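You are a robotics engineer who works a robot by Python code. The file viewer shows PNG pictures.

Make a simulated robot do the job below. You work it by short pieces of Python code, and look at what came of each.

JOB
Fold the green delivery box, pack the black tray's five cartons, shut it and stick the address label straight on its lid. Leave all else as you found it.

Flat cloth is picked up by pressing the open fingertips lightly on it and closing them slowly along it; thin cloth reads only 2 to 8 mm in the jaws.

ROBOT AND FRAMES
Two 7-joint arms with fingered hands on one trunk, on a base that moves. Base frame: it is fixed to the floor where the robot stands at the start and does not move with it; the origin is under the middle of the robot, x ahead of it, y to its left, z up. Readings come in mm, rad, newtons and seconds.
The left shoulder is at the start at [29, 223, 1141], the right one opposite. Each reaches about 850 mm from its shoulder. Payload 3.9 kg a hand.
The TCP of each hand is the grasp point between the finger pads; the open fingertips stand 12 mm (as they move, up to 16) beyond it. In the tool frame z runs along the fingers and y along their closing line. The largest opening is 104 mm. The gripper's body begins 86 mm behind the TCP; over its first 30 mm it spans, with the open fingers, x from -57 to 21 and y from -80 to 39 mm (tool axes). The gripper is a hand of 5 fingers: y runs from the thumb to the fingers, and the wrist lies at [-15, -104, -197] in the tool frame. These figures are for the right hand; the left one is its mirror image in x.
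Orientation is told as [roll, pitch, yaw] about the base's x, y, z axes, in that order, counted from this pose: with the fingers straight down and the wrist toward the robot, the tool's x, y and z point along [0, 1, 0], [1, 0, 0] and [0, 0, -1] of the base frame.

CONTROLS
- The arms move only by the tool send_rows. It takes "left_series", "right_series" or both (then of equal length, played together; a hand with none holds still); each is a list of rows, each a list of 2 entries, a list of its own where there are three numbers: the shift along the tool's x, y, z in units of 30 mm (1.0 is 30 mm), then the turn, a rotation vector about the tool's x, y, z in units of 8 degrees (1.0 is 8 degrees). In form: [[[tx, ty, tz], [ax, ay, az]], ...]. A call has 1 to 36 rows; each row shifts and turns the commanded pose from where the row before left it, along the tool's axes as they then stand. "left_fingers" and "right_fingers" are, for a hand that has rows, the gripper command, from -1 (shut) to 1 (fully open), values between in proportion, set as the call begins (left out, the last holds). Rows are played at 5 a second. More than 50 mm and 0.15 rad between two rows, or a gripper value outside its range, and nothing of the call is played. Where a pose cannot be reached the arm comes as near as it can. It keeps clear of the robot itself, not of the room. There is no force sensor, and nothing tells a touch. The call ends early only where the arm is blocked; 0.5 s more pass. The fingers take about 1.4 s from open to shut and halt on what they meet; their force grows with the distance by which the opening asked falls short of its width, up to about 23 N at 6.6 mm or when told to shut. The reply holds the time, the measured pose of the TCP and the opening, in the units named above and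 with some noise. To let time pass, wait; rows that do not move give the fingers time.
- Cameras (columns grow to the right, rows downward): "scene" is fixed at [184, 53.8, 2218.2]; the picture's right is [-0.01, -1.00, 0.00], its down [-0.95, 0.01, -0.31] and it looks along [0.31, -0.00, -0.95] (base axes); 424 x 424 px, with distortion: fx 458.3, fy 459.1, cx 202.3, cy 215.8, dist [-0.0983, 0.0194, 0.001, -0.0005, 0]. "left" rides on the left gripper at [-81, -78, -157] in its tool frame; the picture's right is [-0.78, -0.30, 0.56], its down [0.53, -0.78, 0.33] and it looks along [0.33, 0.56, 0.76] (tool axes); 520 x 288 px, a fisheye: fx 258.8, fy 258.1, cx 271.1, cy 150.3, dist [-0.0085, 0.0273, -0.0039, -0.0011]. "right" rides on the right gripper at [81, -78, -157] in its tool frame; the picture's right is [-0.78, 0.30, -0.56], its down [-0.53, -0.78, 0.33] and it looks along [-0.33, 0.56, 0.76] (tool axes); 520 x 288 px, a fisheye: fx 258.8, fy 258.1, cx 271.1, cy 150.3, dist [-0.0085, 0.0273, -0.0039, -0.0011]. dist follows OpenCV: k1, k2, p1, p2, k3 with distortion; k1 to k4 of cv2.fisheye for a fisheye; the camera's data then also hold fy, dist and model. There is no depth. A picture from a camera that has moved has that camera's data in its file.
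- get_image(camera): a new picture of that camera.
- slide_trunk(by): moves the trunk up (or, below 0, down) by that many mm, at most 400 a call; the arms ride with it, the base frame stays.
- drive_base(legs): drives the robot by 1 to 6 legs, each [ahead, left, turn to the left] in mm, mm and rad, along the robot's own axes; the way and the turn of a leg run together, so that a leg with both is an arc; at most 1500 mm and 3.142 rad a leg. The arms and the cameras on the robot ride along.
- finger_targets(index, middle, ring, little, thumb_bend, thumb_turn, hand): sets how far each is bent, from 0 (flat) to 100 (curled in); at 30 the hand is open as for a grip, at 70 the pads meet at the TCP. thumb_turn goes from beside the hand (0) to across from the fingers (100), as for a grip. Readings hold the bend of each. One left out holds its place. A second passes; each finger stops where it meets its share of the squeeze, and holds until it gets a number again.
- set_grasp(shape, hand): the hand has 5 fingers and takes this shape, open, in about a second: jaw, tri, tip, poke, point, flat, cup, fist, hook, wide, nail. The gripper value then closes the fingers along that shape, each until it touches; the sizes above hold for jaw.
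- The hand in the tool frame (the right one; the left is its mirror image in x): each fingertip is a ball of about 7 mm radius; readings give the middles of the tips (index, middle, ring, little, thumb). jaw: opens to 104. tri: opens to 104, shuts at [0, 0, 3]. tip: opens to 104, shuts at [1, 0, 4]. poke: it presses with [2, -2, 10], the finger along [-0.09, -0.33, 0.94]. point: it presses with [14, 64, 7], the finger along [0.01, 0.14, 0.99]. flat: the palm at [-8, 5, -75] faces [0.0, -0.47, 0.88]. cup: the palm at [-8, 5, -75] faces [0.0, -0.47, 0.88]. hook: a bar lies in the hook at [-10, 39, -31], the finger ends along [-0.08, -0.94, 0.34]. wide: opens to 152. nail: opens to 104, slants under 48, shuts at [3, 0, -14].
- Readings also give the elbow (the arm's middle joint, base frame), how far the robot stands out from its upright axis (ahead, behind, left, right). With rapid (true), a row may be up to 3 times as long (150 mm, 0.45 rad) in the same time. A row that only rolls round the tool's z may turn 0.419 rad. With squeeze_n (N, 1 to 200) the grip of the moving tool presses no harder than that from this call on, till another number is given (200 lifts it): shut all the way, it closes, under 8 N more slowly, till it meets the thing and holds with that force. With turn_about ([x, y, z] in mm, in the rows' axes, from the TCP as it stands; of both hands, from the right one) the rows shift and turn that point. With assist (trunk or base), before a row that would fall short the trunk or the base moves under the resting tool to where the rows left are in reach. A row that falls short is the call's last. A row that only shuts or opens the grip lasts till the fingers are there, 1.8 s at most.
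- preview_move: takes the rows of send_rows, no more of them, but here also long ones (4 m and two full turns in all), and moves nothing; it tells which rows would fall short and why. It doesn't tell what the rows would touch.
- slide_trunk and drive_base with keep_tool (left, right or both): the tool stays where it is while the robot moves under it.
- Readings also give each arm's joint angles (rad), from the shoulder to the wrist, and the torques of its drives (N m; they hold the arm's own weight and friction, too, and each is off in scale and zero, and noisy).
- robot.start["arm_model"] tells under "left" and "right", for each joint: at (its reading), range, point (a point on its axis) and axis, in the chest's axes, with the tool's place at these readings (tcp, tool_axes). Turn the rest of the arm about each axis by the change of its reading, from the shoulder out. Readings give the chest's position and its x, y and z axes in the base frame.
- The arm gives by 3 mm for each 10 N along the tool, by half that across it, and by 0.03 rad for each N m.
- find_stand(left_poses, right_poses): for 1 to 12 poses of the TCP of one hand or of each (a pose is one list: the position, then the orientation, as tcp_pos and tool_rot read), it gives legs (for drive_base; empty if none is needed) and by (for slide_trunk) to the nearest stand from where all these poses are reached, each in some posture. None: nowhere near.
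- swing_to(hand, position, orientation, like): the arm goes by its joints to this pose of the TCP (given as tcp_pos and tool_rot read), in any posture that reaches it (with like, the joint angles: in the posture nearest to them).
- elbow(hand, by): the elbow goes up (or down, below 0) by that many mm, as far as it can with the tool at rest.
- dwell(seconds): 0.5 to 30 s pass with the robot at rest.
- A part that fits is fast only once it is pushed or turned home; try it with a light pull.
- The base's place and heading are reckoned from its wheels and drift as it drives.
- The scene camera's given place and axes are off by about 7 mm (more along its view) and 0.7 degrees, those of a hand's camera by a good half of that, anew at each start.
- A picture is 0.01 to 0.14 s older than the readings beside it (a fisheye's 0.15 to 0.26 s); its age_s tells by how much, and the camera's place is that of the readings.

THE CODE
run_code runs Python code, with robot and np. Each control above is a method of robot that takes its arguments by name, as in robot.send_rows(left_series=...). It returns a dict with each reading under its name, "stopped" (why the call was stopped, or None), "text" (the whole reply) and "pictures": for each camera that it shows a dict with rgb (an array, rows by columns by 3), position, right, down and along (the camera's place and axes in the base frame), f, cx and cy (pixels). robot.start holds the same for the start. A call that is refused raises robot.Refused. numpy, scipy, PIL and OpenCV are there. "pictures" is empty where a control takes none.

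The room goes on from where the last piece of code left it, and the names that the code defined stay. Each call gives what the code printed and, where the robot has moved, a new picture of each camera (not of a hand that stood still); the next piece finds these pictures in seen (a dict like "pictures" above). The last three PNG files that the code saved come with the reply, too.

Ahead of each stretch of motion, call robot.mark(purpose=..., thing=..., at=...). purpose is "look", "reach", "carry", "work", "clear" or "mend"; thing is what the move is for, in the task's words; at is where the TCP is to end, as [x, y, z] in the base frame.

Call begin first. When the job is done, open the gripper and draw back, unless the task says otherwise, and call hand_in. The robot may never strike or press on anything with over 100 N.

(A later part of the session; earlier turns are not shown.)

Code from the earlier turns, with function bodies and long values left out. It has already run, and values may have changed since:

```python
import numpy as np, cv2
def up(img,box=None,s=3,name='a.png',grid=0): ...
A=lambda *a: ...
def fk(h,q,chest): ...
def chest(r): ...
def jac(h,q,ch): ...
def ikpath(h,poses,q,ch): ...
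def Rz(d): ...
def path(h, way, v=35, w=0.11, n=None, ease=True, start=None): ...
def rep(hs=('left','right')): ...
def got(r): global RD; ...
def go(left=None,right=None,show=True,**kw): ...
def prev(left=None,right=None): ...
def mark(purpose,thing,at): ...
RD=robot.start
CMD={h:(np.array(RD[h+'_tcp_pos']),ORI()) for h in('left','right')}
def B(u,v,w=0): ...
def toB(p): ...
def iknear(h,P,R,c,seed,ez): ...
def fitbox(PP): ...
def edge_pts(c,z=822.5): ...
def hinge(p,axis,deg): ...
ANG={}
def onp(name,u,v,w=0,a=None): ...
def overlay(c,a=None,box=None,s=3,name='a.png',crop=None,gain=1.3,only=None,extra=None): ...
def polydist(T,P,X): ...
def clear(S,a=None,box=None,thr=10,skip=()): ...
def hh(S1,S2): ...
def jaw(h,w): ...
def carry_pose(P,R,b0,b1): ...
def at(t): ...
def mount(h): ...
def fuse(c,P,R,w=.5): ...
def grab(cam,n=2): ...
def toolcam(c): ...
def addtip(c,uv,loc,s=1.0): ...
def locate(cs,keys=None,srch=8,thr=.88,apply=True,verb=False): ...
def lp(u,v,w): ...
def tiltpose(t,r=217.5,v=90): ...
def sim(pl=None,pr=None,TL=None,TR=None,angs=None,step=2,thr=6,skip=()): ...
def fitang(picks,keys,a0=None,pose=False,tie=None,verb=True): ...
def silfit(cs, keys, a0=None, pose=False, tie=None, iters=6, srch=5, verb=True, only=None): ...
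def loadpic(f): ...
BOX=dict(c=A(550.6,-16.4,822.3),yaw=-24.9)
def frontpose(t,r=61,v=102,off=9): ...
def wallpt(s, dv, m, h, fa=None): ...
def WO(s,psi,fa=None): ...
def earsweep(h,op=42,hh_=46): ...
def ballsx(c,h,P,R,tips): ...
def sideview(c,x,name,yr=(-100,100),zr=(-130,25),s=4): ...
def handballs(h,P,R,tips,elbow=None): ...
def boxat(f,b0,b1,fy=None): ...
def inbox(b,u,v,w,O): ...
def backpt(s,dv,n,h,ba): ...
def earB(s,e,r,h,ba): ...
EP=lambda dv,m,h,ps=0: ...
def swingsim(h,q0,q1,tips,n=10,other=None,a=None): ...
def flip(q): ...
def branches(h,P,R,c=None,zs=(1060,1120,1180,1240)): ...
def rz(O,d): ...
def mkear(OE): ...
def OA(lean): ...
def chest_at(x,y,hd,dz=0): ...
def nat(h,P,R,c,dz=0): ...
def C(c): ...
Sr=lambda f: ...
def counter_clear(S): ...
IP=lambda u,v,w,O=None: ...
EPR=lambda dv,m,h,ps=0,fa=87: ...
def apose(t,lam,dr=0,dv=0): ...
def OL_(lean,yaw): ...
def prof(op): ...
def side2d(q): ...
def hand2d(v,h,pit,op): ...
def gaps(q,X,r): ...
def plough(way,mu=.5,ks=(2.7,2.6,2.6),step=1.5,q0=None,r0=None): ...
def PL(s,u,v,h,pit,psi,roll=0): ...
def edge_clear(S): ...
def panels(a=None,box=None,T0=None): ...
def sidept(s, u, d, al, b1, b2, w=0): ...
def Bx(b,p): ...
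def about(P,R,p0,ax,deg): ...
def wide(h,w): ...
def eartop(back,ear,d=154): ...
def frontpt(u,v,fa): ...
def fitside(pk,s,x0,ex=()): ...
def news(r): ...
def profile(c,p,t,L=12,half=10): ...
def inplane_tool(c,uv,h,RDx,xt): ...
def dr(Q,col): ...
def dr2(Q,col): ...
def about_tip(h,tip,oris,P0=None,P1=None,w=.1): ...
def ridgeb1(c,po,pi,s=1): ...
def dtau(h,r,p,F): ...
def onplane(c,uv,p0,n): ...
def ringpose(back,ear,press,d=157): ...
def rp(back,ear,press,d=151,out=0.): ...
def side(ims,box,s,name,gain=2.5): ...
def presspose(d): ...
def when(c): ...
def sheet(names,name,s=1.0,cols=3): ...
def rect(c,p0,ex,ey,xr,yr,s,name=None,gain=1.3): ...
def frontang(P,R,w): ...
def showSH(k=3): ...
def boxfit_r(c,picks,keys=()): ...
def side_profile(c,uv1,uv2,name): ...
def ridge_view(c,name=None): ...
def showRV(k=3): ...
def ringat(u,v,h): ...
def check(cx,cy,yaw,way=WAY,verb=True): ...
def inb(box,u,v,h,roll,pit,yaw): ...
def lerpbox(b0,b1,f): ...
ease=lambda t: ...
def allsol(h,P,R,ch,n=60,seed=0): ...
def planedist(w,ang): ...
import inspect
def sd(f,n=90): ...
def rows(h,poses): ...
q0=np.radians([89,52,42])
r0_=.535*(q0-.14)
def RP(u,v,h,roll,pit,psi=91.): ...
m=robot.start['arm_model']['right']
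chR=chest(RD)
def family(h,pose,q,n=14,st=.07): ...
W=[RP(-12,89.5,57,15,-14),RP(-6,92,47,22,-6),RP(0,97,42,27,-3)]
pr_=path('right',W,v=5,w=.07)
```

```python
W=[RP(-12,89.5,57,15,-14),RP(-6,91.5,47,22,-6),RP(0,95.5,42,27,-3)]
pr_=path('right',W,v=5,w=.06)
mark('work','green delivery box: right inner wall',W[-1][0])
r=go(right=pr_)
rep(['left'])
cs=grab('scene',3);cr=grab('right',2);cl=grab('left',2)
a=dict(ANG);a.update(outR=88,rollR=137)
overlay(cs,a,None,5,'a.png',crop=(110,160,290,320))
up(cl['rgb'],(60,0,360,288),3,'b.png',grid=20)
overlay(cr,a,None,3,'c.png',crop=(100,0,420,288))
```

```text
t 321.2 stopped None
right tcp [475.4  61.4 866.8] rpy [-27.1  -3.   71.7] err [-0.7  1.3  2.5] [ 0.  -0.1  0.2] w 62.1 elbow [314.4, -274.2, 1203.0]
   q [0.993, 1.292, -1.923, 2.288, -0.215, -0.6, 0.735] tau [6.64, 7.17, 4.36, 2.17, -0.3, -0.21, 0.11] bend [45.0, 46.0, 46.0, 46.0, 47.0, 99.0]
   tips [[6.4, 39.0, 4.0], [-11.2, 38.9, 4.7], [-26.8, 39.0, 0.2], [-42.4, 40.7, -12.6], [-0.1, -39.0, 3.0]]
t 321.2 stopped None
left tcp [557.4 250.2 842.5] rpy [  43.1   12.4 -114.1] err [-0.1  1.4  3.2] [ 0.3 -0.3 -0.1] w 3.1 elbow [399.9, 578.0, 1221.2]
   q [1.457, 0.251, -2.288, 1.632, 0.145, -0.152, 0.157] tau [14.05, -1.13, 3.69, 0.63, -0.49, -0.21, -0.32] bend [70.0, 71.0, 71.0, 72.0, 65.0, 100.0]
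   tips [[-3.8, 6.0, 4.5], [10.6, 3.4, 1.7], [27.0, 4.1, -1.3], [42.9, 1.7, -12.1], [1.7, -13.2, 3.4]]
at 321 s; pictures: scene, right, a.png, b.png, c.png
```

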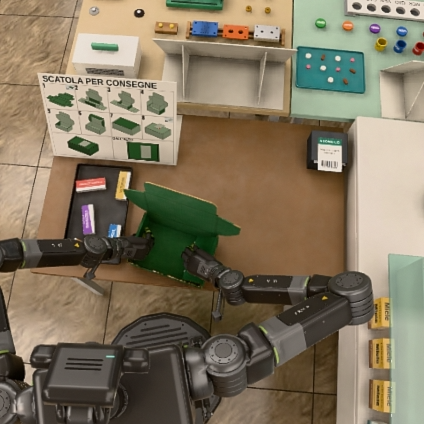

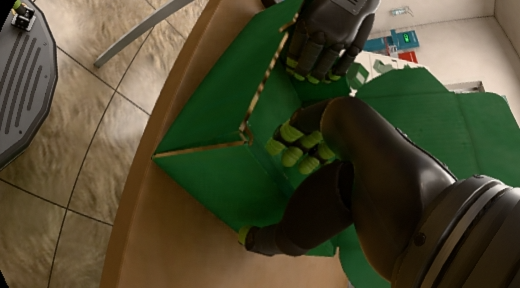

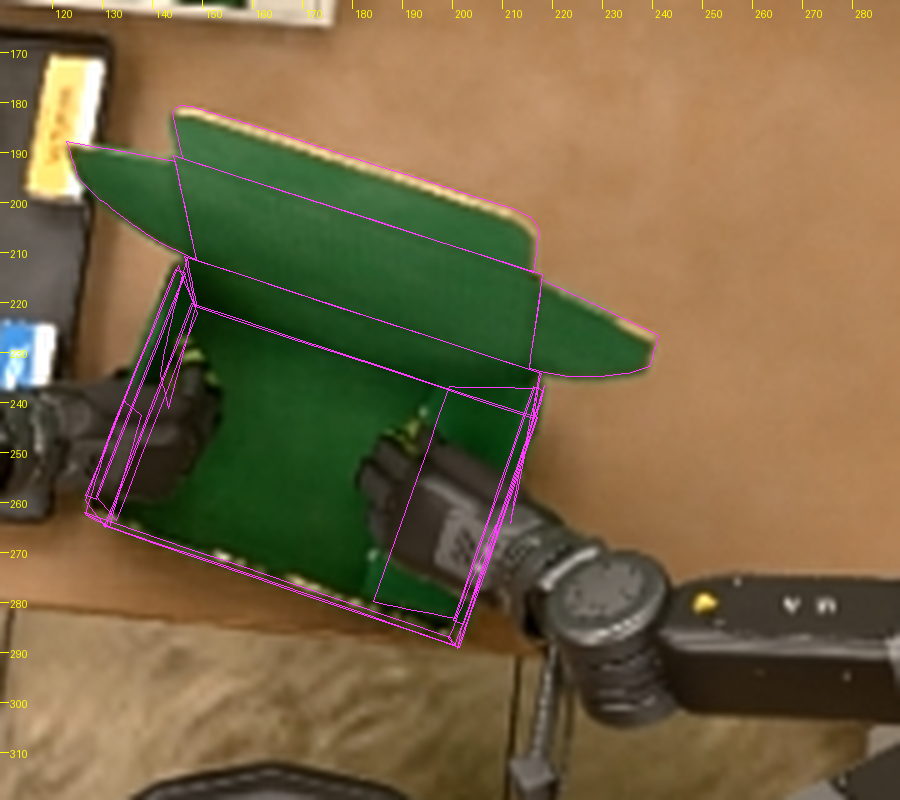

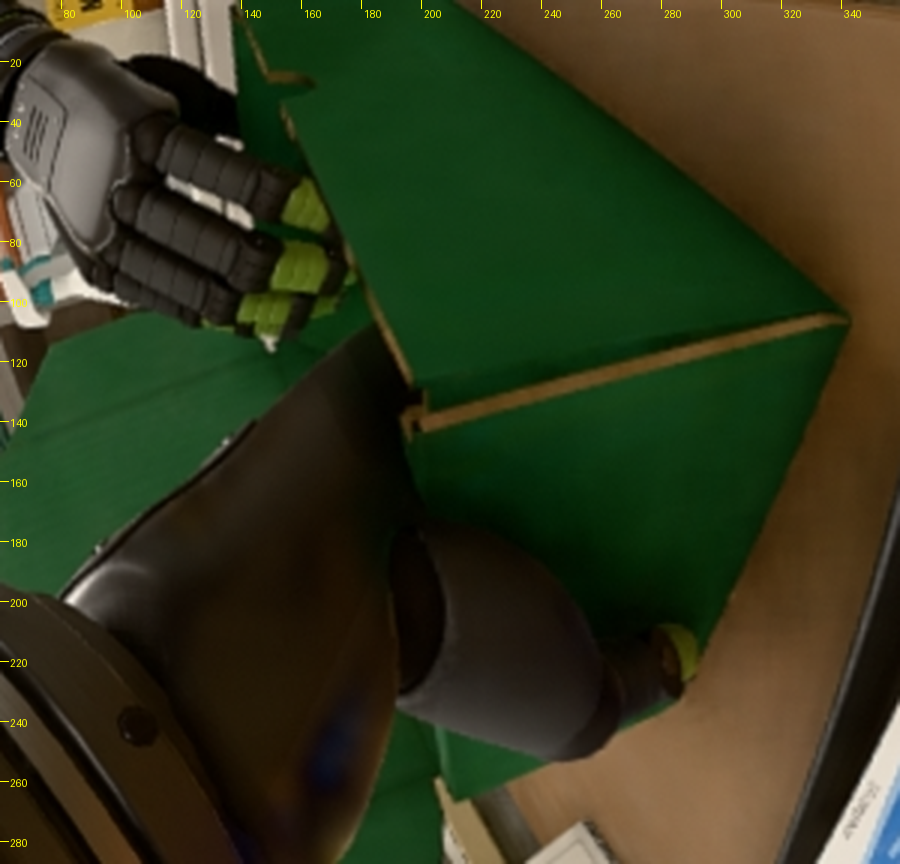

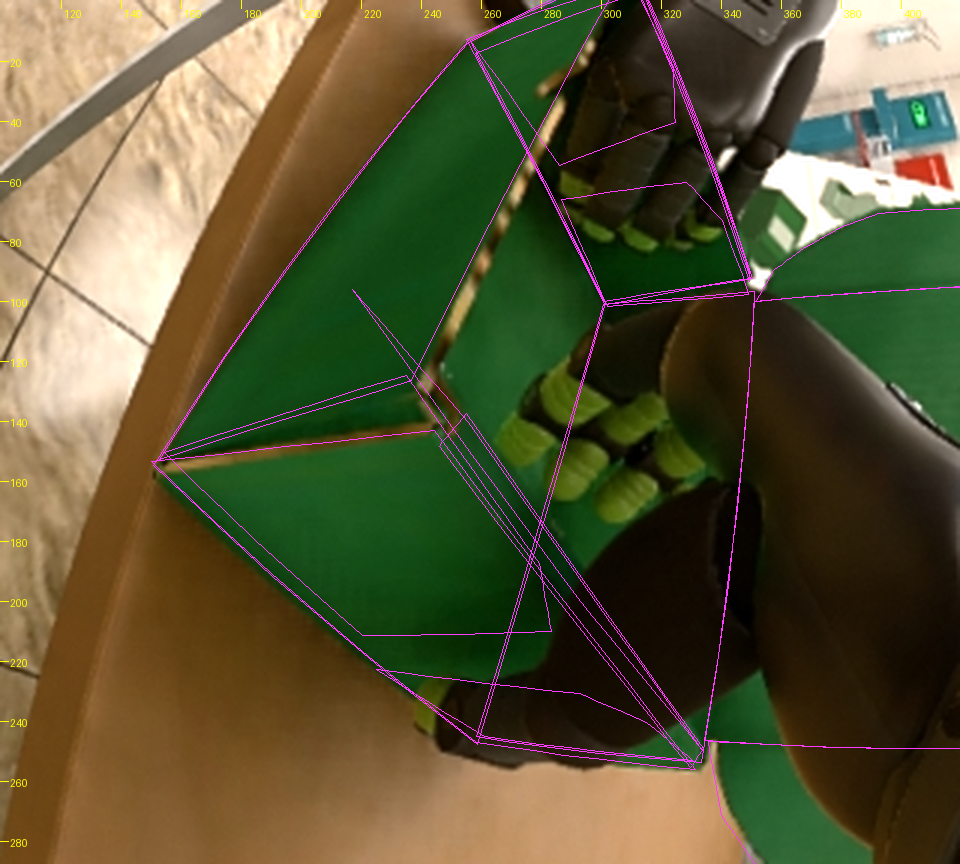

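```python
side([cr],(215,100,295,180),11,'a.png',gain=2.5)
side([cr],(230,130,350,270),6,'b.png',gain=2.5)
pk=[(cs,(184,270.5),'inR',-52,-281),(cs,(194.2,242),'inR',45,-281),(cr,(151,156.5),'base',-77,-118),(cr,(245,141.5),'outR',-77,-196),(cr,(334,256),'outR',77,-196),(cs,(122.5,188.5),'flapL',271,176),(cs,(240.6,226.5),'flapR',271,-176),(cl,(342.8,105.5),'base',-77.5,118.5),(cl,(286,233.5),'base',77,118.5),(cr,(240,127),'front',-154,-114.5)]
a,bx=fitang(pk,['outR','rollR','back','front'],a0=dict(ANG,outR=88,rollR=134),pose=True);print(bx)
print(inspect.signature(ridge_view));sd(ridge_view,120)
```

```text
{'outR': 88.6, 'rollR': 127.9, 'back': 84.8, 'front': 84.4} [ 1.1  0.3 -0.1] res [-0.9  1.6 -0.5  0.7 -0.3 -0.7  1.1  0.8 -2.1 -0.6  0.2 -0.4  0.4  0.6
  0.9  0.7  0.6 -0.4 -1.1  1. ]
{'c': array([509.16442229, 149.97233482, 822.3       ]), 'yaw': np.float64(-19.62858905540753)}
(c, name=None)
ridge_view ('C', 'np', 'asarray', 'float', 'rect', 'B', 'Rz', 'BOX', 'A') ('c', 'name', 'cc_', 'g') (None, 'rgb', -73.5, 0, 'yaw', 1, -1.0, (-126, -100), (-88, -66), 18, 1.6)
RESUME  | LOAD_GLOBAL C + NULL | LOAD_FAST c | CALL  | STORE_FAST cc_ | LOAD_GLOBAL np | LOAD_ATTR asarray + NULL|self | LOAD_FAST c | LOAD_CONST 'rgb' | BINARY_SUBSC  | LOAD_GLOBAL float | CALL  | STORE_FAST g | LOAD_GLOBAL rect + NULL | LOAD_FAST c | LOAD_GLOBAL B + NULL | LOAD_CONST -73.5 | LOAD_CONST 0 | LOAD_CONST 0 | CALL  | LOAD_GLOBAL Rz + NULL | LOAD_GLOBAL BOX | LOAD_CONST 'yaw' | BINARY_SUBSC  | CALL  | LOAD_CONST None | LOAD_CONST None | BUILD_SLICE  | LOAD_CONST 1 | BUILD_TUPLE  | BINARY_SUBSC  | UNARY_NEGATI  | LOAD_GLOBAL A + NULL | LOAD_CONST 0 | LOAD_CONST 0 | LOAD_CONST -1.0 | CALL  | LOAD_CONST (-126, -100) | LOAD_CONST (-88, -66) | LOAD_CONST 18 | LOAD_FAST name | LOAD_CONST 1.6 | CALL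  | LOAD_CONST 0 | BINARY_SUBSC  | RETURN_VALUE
at 321 s; pictures: a.png, b.png
```

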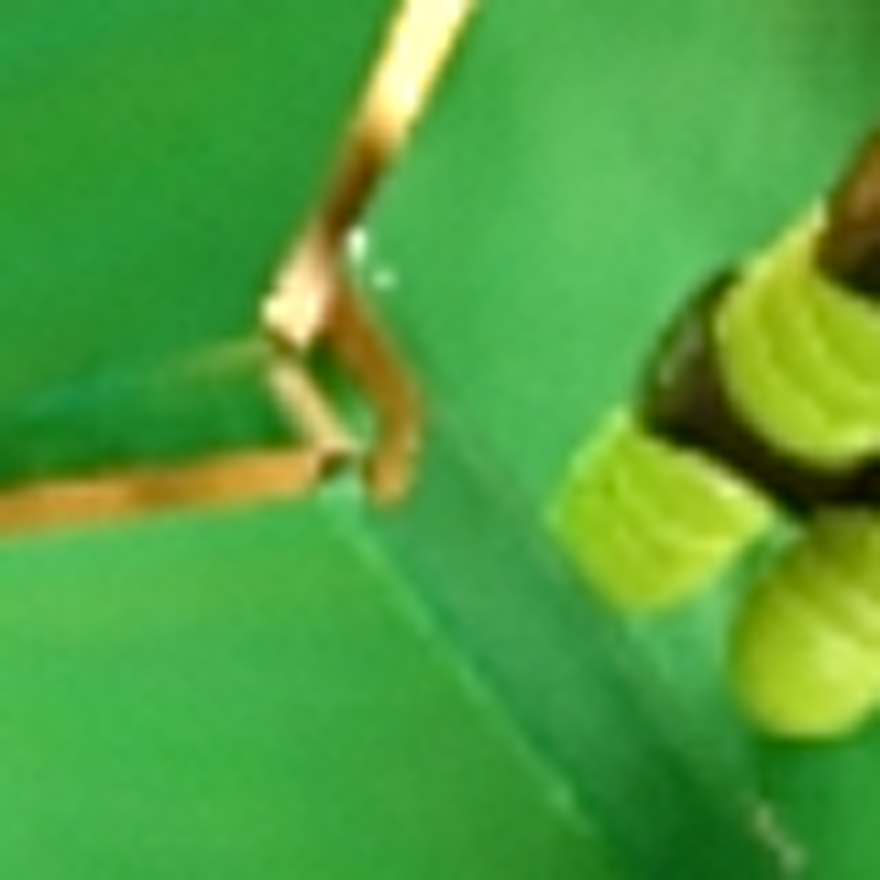

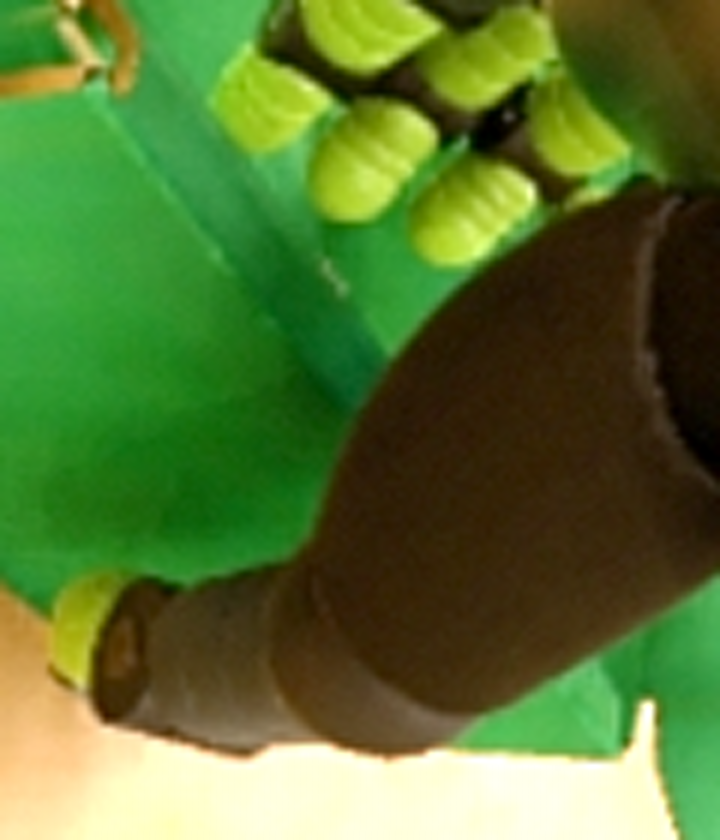

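```python
BOX.update(c=A(508.8,150.0,822.3),yaw=-19.6)
W=[RP(5,103,36,31,-2),RP(11,108,28,36,-2)]
pr_=path('right',W,v=6,w=.06,ease=False);print(len(pr_))
mark('work','green delivery box: right inner wall',W[-1][0])
r=go(right=pr_,right_fingers=2*40/152-1,squeeze_n=16)
rep(['left'])
cs=grab('scene',3);cr=grab('right',2);cl=grab('left',2)
a=dict(ANG);a.update(outR=88,rollR=158)
overlay(cs,a,None,5,'a.png',crop=(110,160,290,320))
def RVR(c,name=None,s=18):
    return rect(c,B(-73.5,0,0),-Rz(BOX['yaw'])[:,1],A(0,0,-1.),(100,126),(-88,-66),s,name,1.6)[0]
RVR(cr,'b.png')
overlay(cr,a,None,3,'c.png',crop=(100,0,420,288))
print(toB(RD['right_tcp_pos']))
```

```text
4
t 322.6 stopped None
right tcp [482.5  46.5 850.9] rpy [-36.   -2.1  71.7] err [-0.4  1.9  0.6] [ 0.1 -0.1  0.3] w 43.2 elbow [309.9, -275.8, 1189.5]
   q [0.867, 1.269, -1.899, 2.248, -0.496, -0.705, 0.826] tau [6.83, 8.68, 4.16, 2.91, -0.34, -0.57, 0.04] bend [51.0, 53.0, 56.0, 55.0, 56.0, 100.0]
   tips [[7.1, 31.4, 3.6], [-10.8, 28.8, 2.8], [-26.6, 27.4, -0.5], [-43.2, 28.1, -12.0], [-0.1, -23.0, 2.8]]
t 322.6 stopped None
left tcp [557.3 250.  842.6] rpy [  43.2   12.3 -114.2] err [-0.2  1.2  3.3] [ 0.2 -0.3 -0.3] w 3.1 elbow [399.9, 578.0, 1221.2]
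   q [1.457, 0.251, -2.288, 1.632, 0.145, -0.15, 0.155] tau [14.07, 0.11, 3.31, 0.39, -0.62, -0.03, -0.47] bend [70.0, 71.0, 71.0, 72.0, 65.0, 100.0]
   tips [[-3.8, 6.0, 4.5], [10.6, 3.4, 1.7], [27.0, 4.1, -1.3], [42.9, 1.7, -12.1], [1.7, -13.2, 3.4]]
[   9.94312646 -106.32532265   28.6       ]
at 323 s; pictures: scene, right, a.png, b.png, c.png
```

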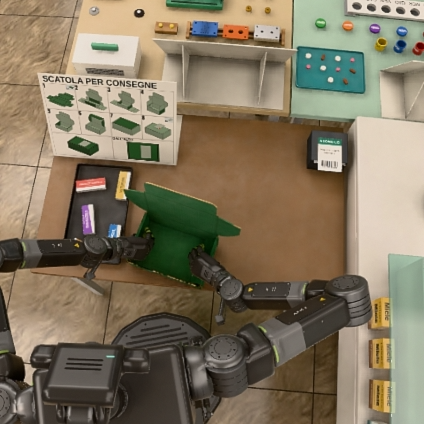

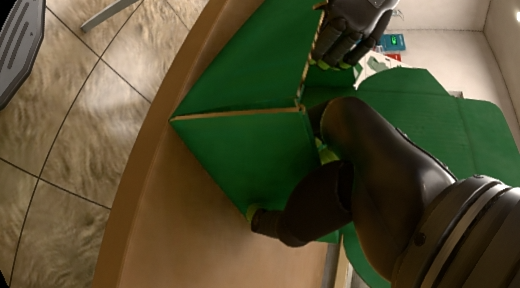

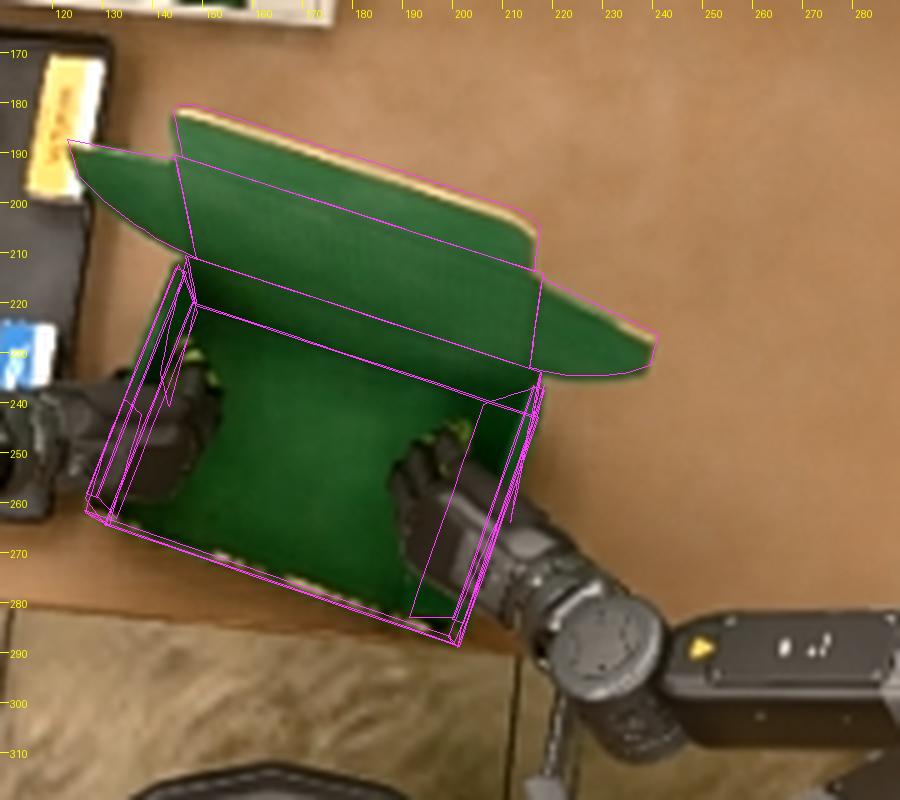

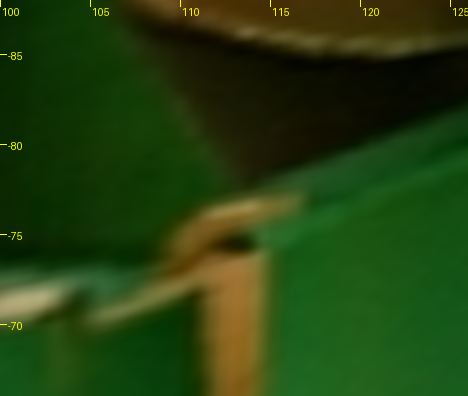

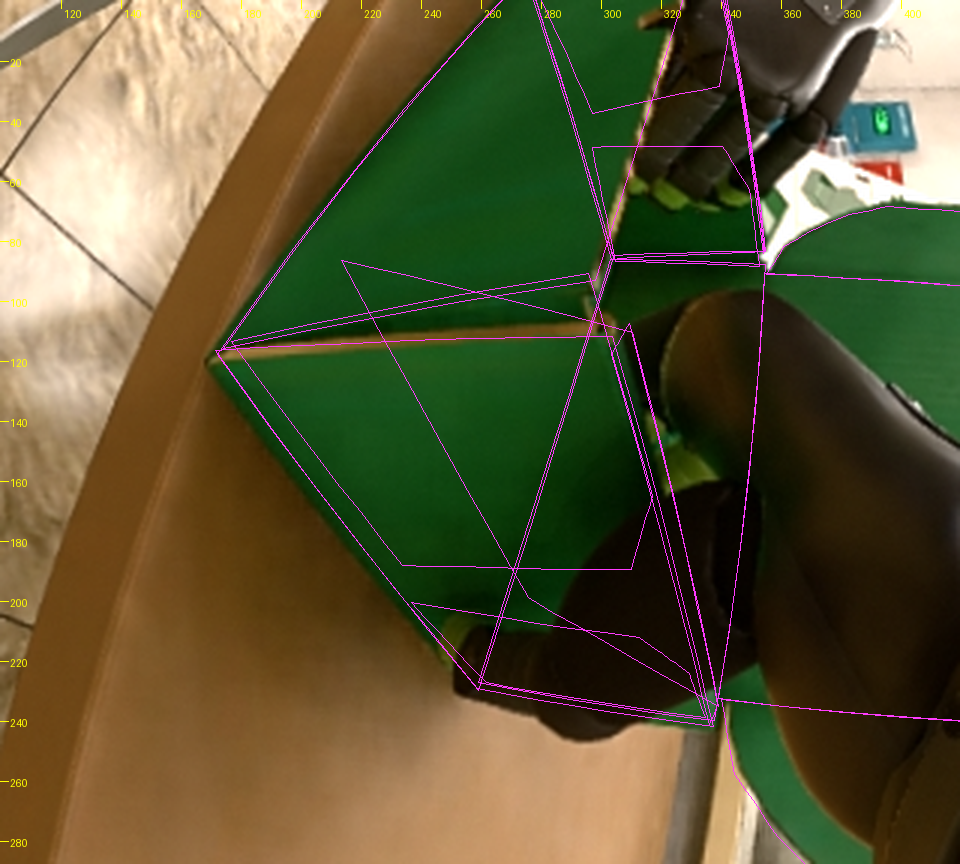

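```python
r_ref=dict(RD)
W=[RP(15,110,20,41,-2),RP(16,110,8,41.5,-2)]
pr_=path('right',W,v=4,w=.05);print(len(pr_))
mark('work','green delivery box: top of the right wall',W[-1][0])
r=go(right=pr_)
rep(['left'])
cs=grab('scene',3);cr=grab('right',3);cl=grab('left',2)
print(toB(RD['right_tcp_pos']))
side([cr],(270,60,350,140),11,'a.png',gain=2.5)
up(cs['rgb'],(130,200,250,310),8,'b.png',grid=10)
```

```text
7
t 324.7 stopped None
right tcp [486.4  44.9 840.2] rpy [-39.6  -2.4  71.5] err [-0.6  3.9  9.9] [1.  1.7 0.2] w 40.4 elbow [311.1, -265.6, 1172.1]
   q [0.801, 1.23, -1.885, 2.199, -0.618, -0.759, 0.878] tau [0.97, 8.26, -1.26, -2.03, 0.91, 0.0, -0.4] bend [55.0, 54.0, 55.0, 54.0, 54.0, 100.0]
   tips [[6.2, 27.5, 3.5], [-11.3, 27.1, 4.2], [-27.5, 27.9, 0.7], [-42.8, 29.7, -12.3], [-0.5, -27.8, 2.6]]
t 324.7 stopped None
left tcp [557.5 249.7 841.9] rpy [  42.9   12.4 -114.2] err [0.  0.9 2.6] [ 0.4 -0.  -0.2] w 3.1 elbow [399.2, 574.6, 1222.1]
   q [1.461, 0.244, -2.293, 1.623, 0.15, -0.143, 0.159] tau [15.19, -0.94, 3.41, 0.83, -0.48, 0.29, -0.27] bend [70.0, 71.0, 71.0, 72.0, 65.0, 100.0]
   tips [[-3.7, 7.8, 4.4], [10.6, 4.7, 2.0], [27.0, 4.1, -1.3], [42.9, 1.7, -12.1], [1.7, -13.2, 3.4]]
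[  14.15387304 -106.52435345   17.9       ]
at 325 s; pictures: scene, right, a.png, b.png
```

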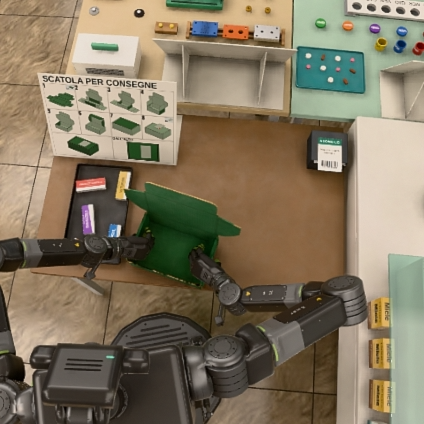

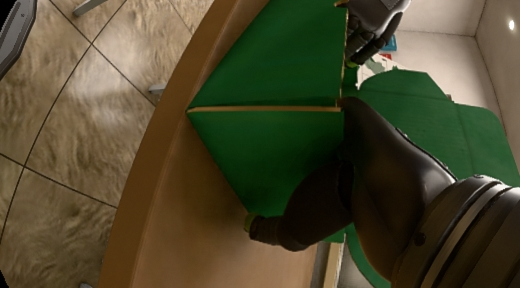

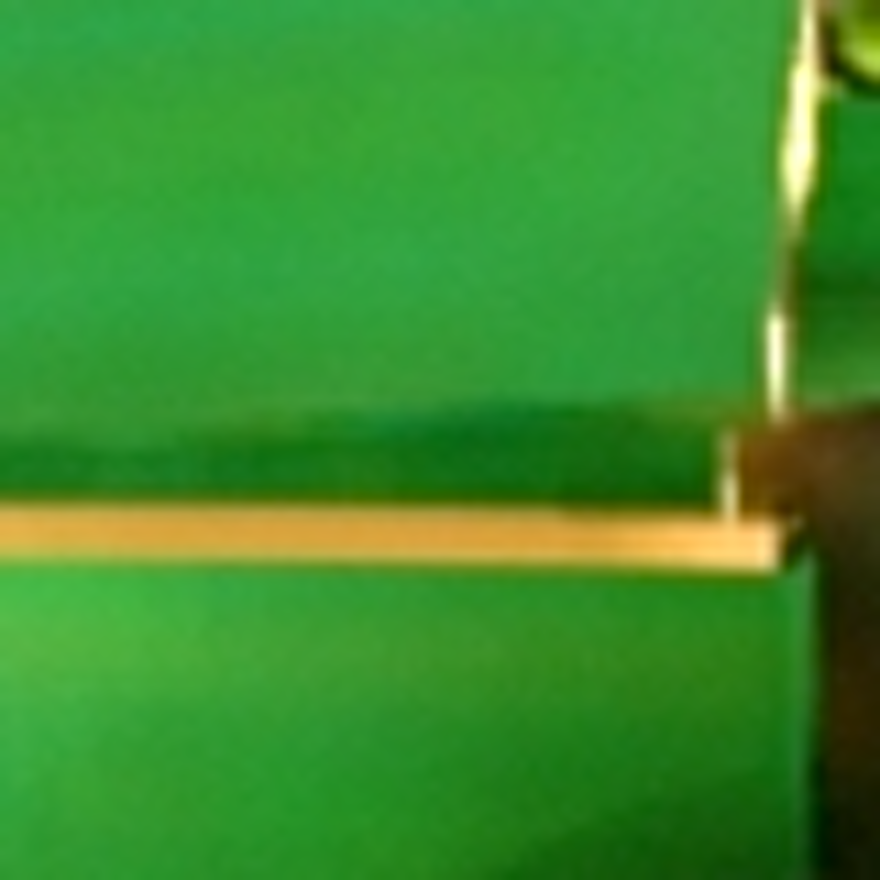

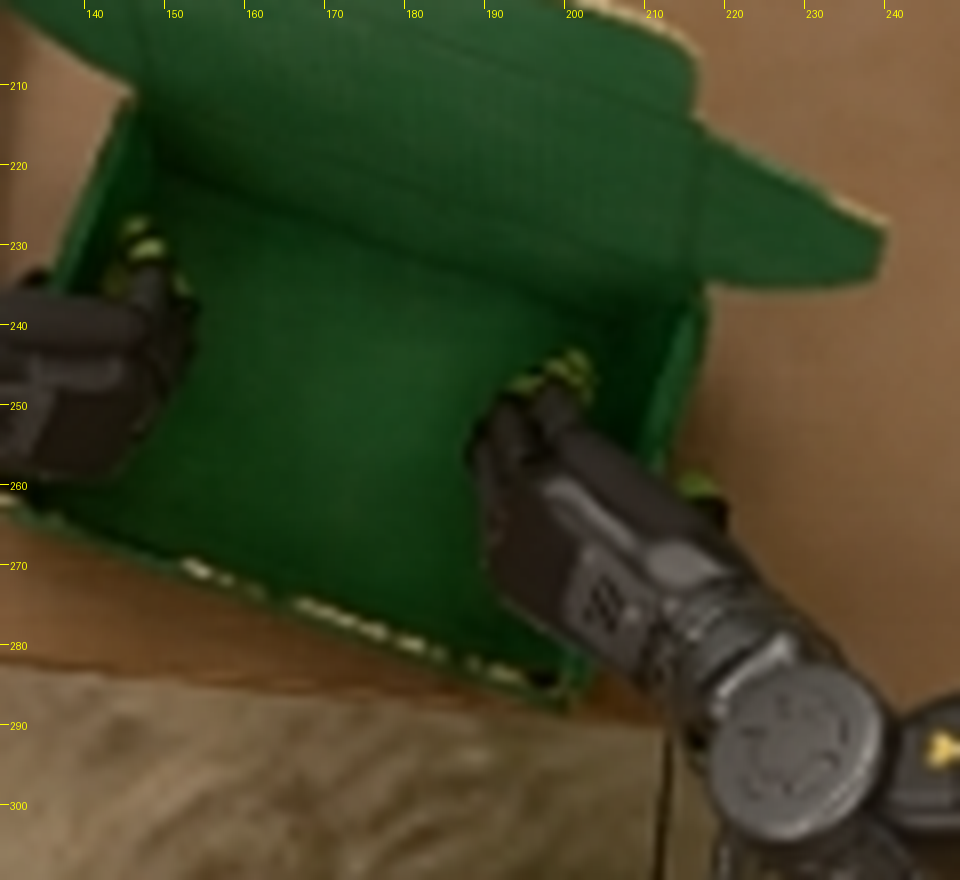

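```python
W=[RP(15,110,20,39,-2),RP(11,110,19,25,-2),RP(6,110.5,15.5,10,-2)]
pr_=path('right',W,v=7,w=.09);print(len(pr_));prev(right=pr_)
mark('work','green delivery box: right inner wall',W[-1][0])
r=go(right=pr_)
r=go(right=[CMD['right']],right_fingers=-1,squeeze_n=30)
rep(['left'])
cs=grab('scene',3);cr=grab('right',3);cl=grab('left',2)
print(toB(RD['right_tcp_pos']))
RVR(cr,'a.png')
up(cs['rgb'],(130,200,250,310),8,'b.png',grid=10)
up(cr['rgb'],(100,0,420,288),3,'c.png',grid=20)
```

```text
9
9 rows: every row is in reach
right fingertips at the last pose, as now bent (base frame): [[480.0, 71.0, 835.0], [496.0, 66.0, 838.0], [511.0, 62.0, 844.0], [524.0, 59.0, 859.0], [468.0, 17.0, 835.0]]
t 327.0 stopped None
right tcp [477.7  43.1 838.6] rpy [-9.9 -2.  71.3] err [ 0.3 -0.8  0.8] [ 0.1  0.1 -0.1] w 40.3 elbow [334.1, -267.1, 1229.5]
   q [1.293, 1.267, -2.166, 2.098, 0.403, -0.267, 0.44] tau [7.46, 3.74, 4.41, 2.29, -0.01, 0.26, 0.07] bend [55.0, 54.0, 55.0, 54.0, 54.0, 100.0]
   tips [[6.2, 27.5, 3.5], [-11.3, 27.1, 4.2], [-27.5, 27.9, 0.7], [-42.8, 29.7, -12.3], [-0.5, -27.8, 2.6]]
t 328.7 stopped None
right tcp [475.8  42.2 838.1] rpy [-10.   -1.5  71.1] err [-1.6 -1.7  0.3] [-0.4  0.1 -0.3] w 24.2 elbow [331.3, -268.4, 1227.1]
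   q [1.293, 1.269, -2.168, 2.098, 0.401, -0.271, 0.44] tau [8.85, 2.1, 6.22, 4.07, -0.07, 1.62, 0.17] bend [61.0, 61.0, 62.0, 60.0, 63.0, 100.0]
   tips [[5.7, 20.4, 3.3], [-11.2, 20.2, 3.1], [-27.6, 19.5, -0.7], [-42.3, 22.1, -12.0], [0.1, -12.6, 1.7]]
t 328.7 stopped None
left tcp [557.2 250.8 843.5] rpy [  43.4   12.1 -114.4] err [-0.3  2.   4.2] [-0.  -0.4 -0.5] w 3.4 elbow [395.1, 580.7, 1217.5]
   q [1.452, 0.26, -2.281, 1.634, 0.134, -0.147, 0.15] tau [13.12, -1.16, 4.58, 0.57, -0.4, 0.17, -0.31] bend [70.0, 71.0, 71.0, 72.0, 65.0, 100.0]
   tips [[-3.7, 7.8, 4.4], [10.6, 4.7, 2.0], [27.0, 4.1, -1.3], [42.9, 1.7, -12.1], [3.5, -13.9, 3.2]]
[   5.07378328 -112.62369521   15.8       ]
at 330 s; pictures: scene, right, a.png, b.png, c.png
```

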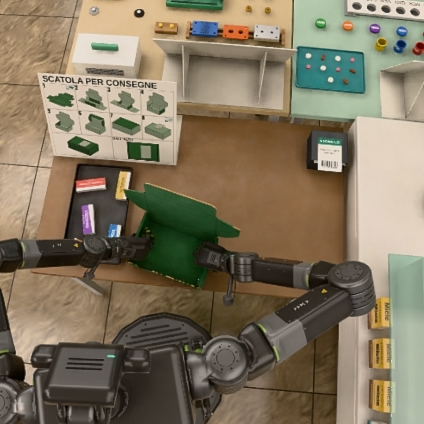

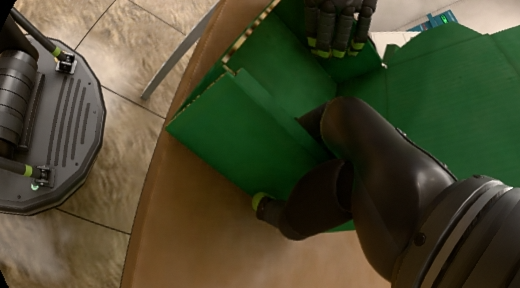

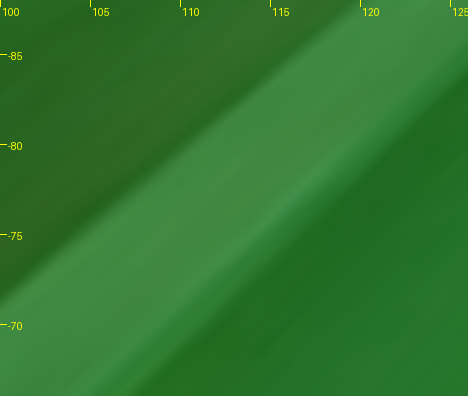

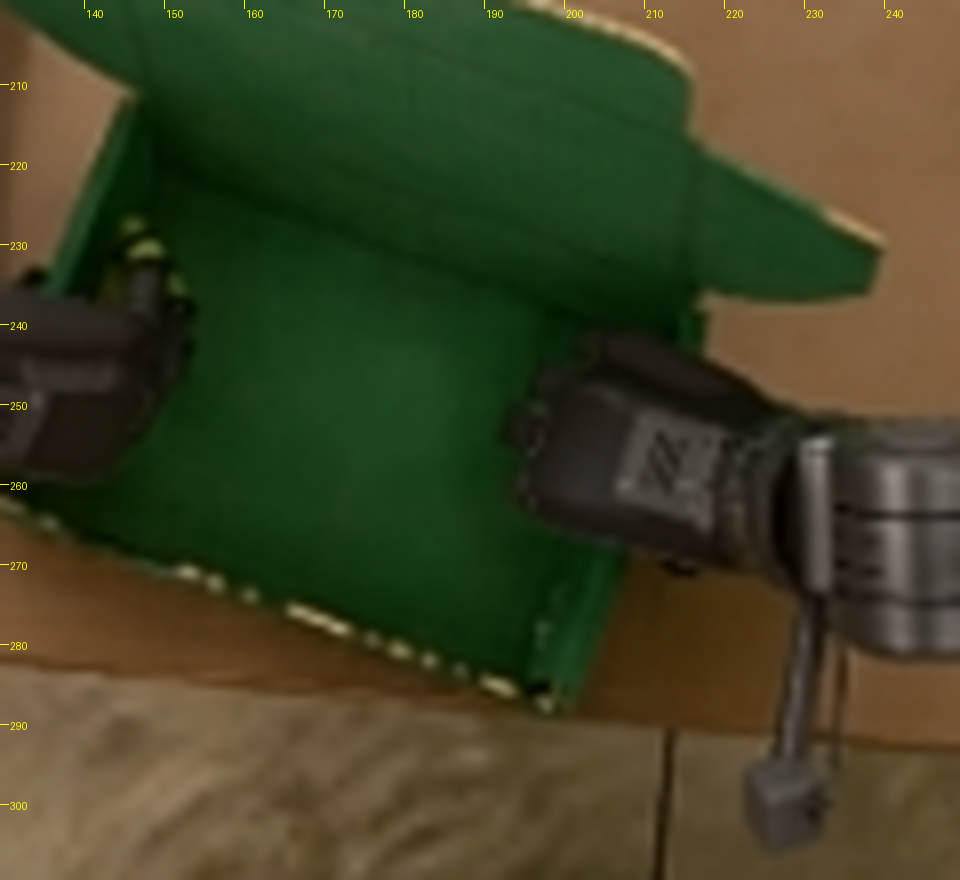

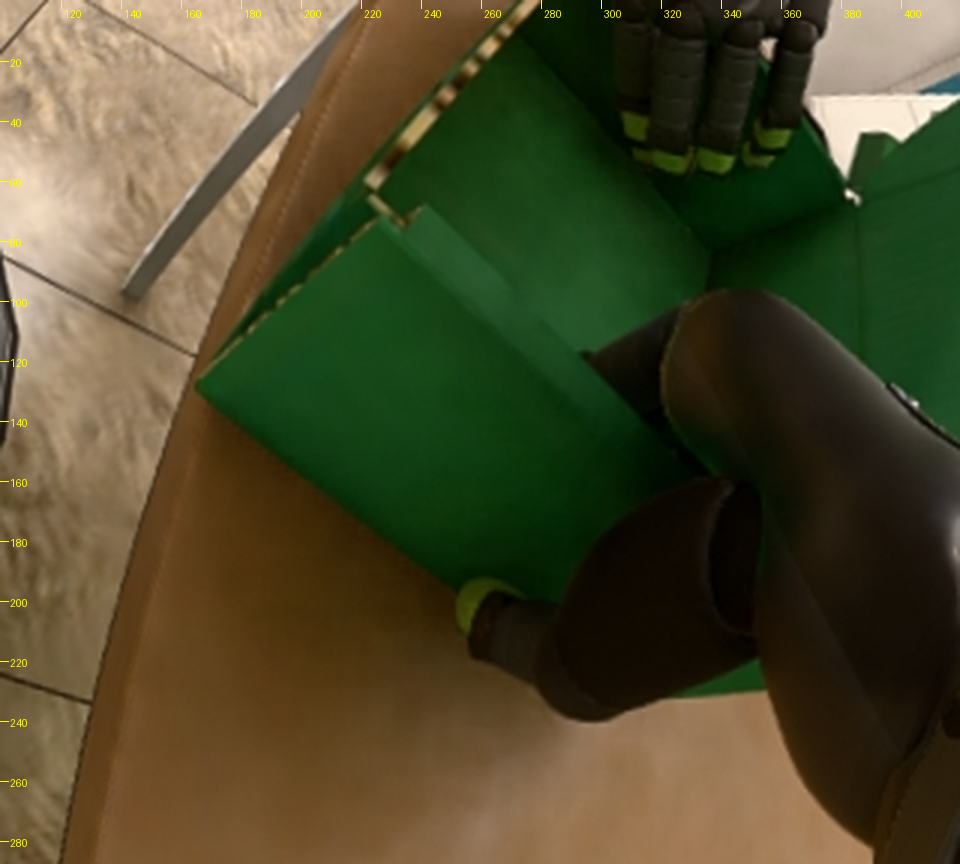

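```python
g=robot.get_image(camera='right')
print({k:g[k] for k in g if k.startswith('right') or k in('time','left_tcp_pos')})
side([cr],(205,45,285,125),11,'a.png',gain=2.0)
side([cs],(180,255,215,295),20,'b.png',gain=2.5)
side([cl],(100,0,260,160),6,'c.png',gain=2.5)
pk=[(cr,(165,128),'base',-77,-118),(cr,(226,72.5),'outR',-77,-196),(cs,(239.8,230),'flapR',271,-176),(cr,(222,62),'front',-154,-114.5),(cr,(382,66),'back',155,114.5),(cr,(336,85),'base',75,109.5)]
```

```text
{}
at 330 s; pictures: a.png, b.png, c.png
```

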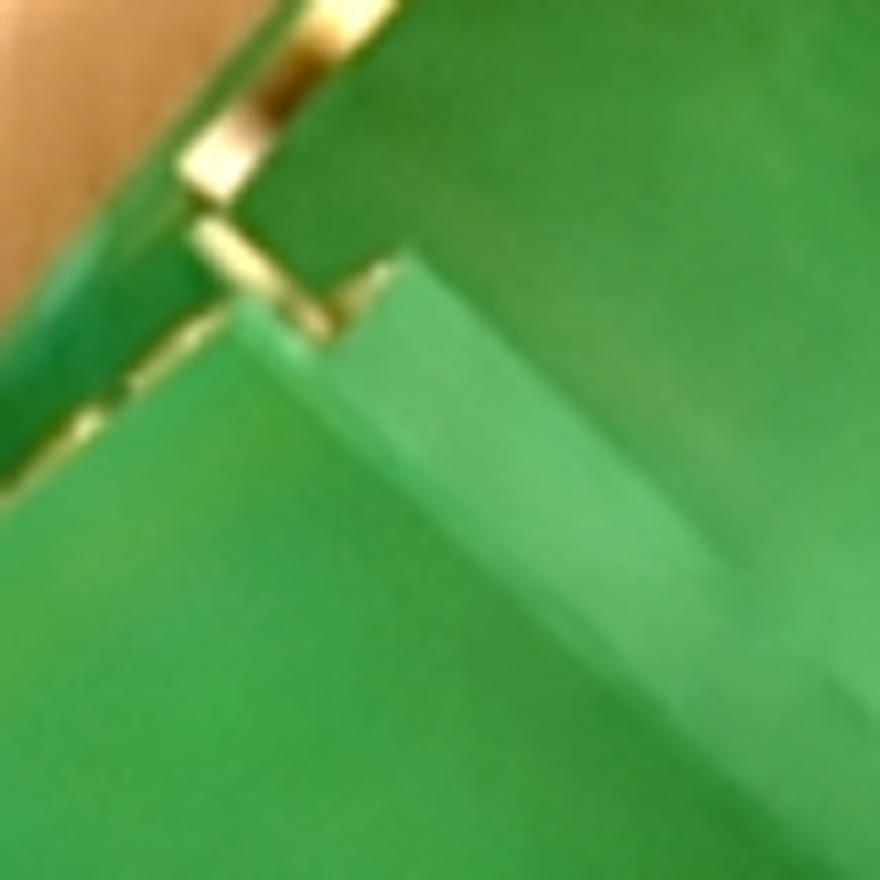

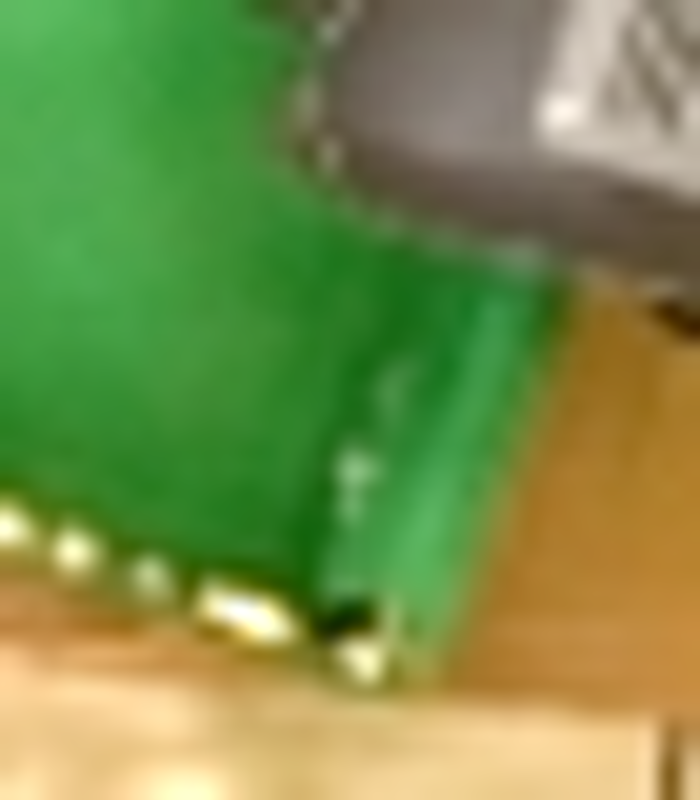

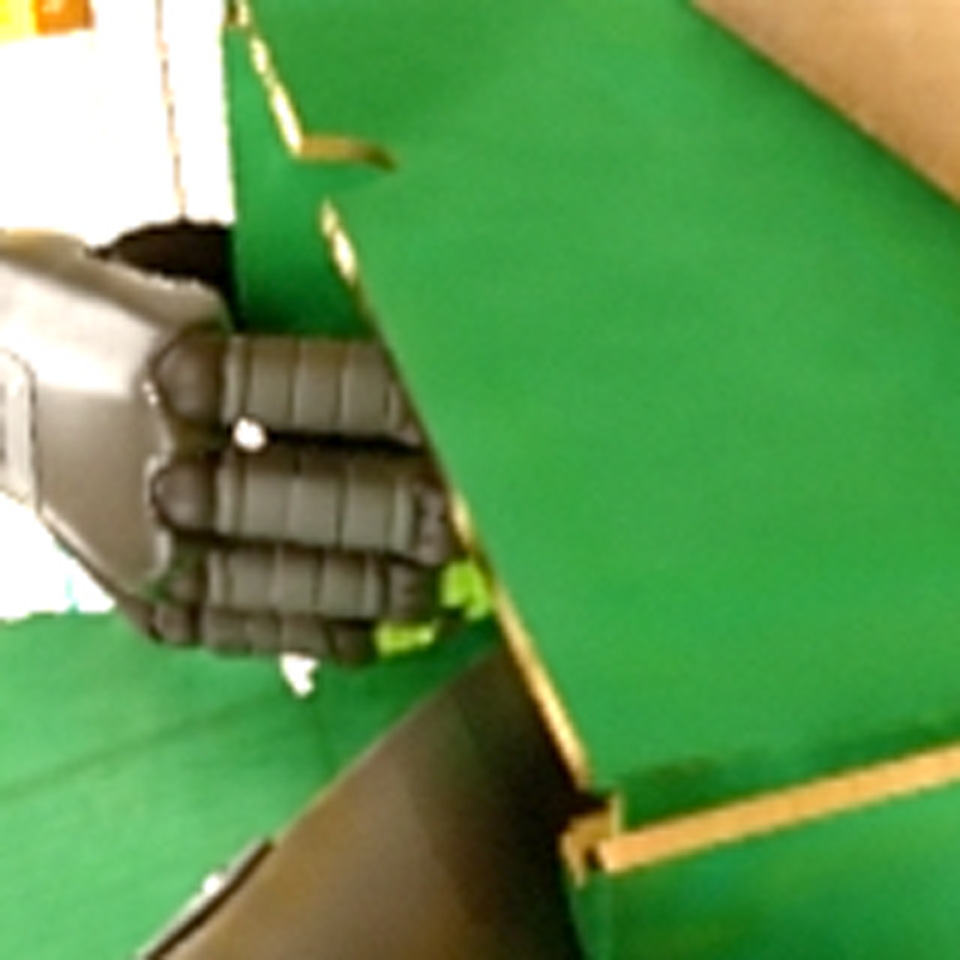

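```python
got(robot.dwell(seconds=.5));rep()
cs=grab('scene',4);cr=grab('right',3);cl=grab('left',3)
pk=[(cr,(165,128),'base',-77,-118),(cr,(226.5,72.5),'outR',-77,-196),(cs,(239.8,230),'flapR',271,-176),(cr,(223,60.5),'front',-154,-114.5),(cr,(382,66),'back',155,114.5),(cr,(336,85),'base',75,109.5),(cl,(342.8,105.5),'base',-77.5,118.5),(cl,(286,233.5),'base',77,118.5),(cs,(197.7,278.5),'inR',-48,-282)]
a,bx=fitang(pk,['outR','rollR','back','front','tipL'],a0=dict(ANG,outR=88,rollR=165),pose=True);print(bx)
overlay(cr,a,bx,3,'c.png',crop=(100,0,420,288))
overlay(cs,a,bx,6,'a.png',crop=(110,170,260,300))
up(cl['rgb'],(60,0,360,288),3,'b.png',grid=20)
```

```text
t 330.0 stopped None
left tcp [557.2 250.3 843. ] rpy [  43.4   12.1 -114.4] err [-0.3  1.5  3.7] [-0.  -0.4 -0.5] w 3.4 elbow [397.0, 581.0, 1218.4]
   q [1.452, 0.262, -2.281, 1.632, 0.134, -0.143, 0.15] tau [13.25, -2.03, 4.85, 1.86, -0.39, 0.64, -0.3] bend [70.0, 71.0, 71.0, 72.0, 65.0, 100.0]
   tips [[-3.3, 5.5, 3.5], [10.6, 4.7, 2.0], [27.0, 4.1, -1.3], [42.9, 1.7, -12.1], [1.4, -13.3, 3.2]]
right tcp [476.4  40.9 837.2] rpy [-10.   -1.5  71.2] err [-1.  -3.  -0.6] [-0.5  0.2 -0.2] w 19.7 elbow [329.9, -267.9, 1228.1]
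   q [1.295, 1.271, -2.169, 2.098, 0.403, -0.272, 0.436] tau [9.72, 1.18, 6.82, 4.85, -0.04, 2.04, 0.23] bend [64.0, 63.0, 64.0, 62.0, 65.0, 100.0]
   tips [[5.5, 17.4, 2.8], [-10.6, 16.9, 3.6], [-27.7, 16.3, -0.8], [-42.1, 20.5, -11.8], [0.2, -11.0, 1.0]]
{'outR': 87.3, 'rollR': 170.3, 'back': 86.0, 'front': 85.1, 'tipL': -0.3} [-1.9  0.7 -1. ] res [-0.3 -2.1  1.3  1.   0.7  0.6 -0.4  0.5  1.6 -0.4 -0.4 -0.2  0.5 -0.
  0.  -1.9 -0.2  0.4]
{'c': array([507.2155231 , 151.34795704, 822.3       ]), 'yaw': np.float64(-20.56976103831956)}
at 330 s; pictures: scene, right, c.png, a.png, b.png
```

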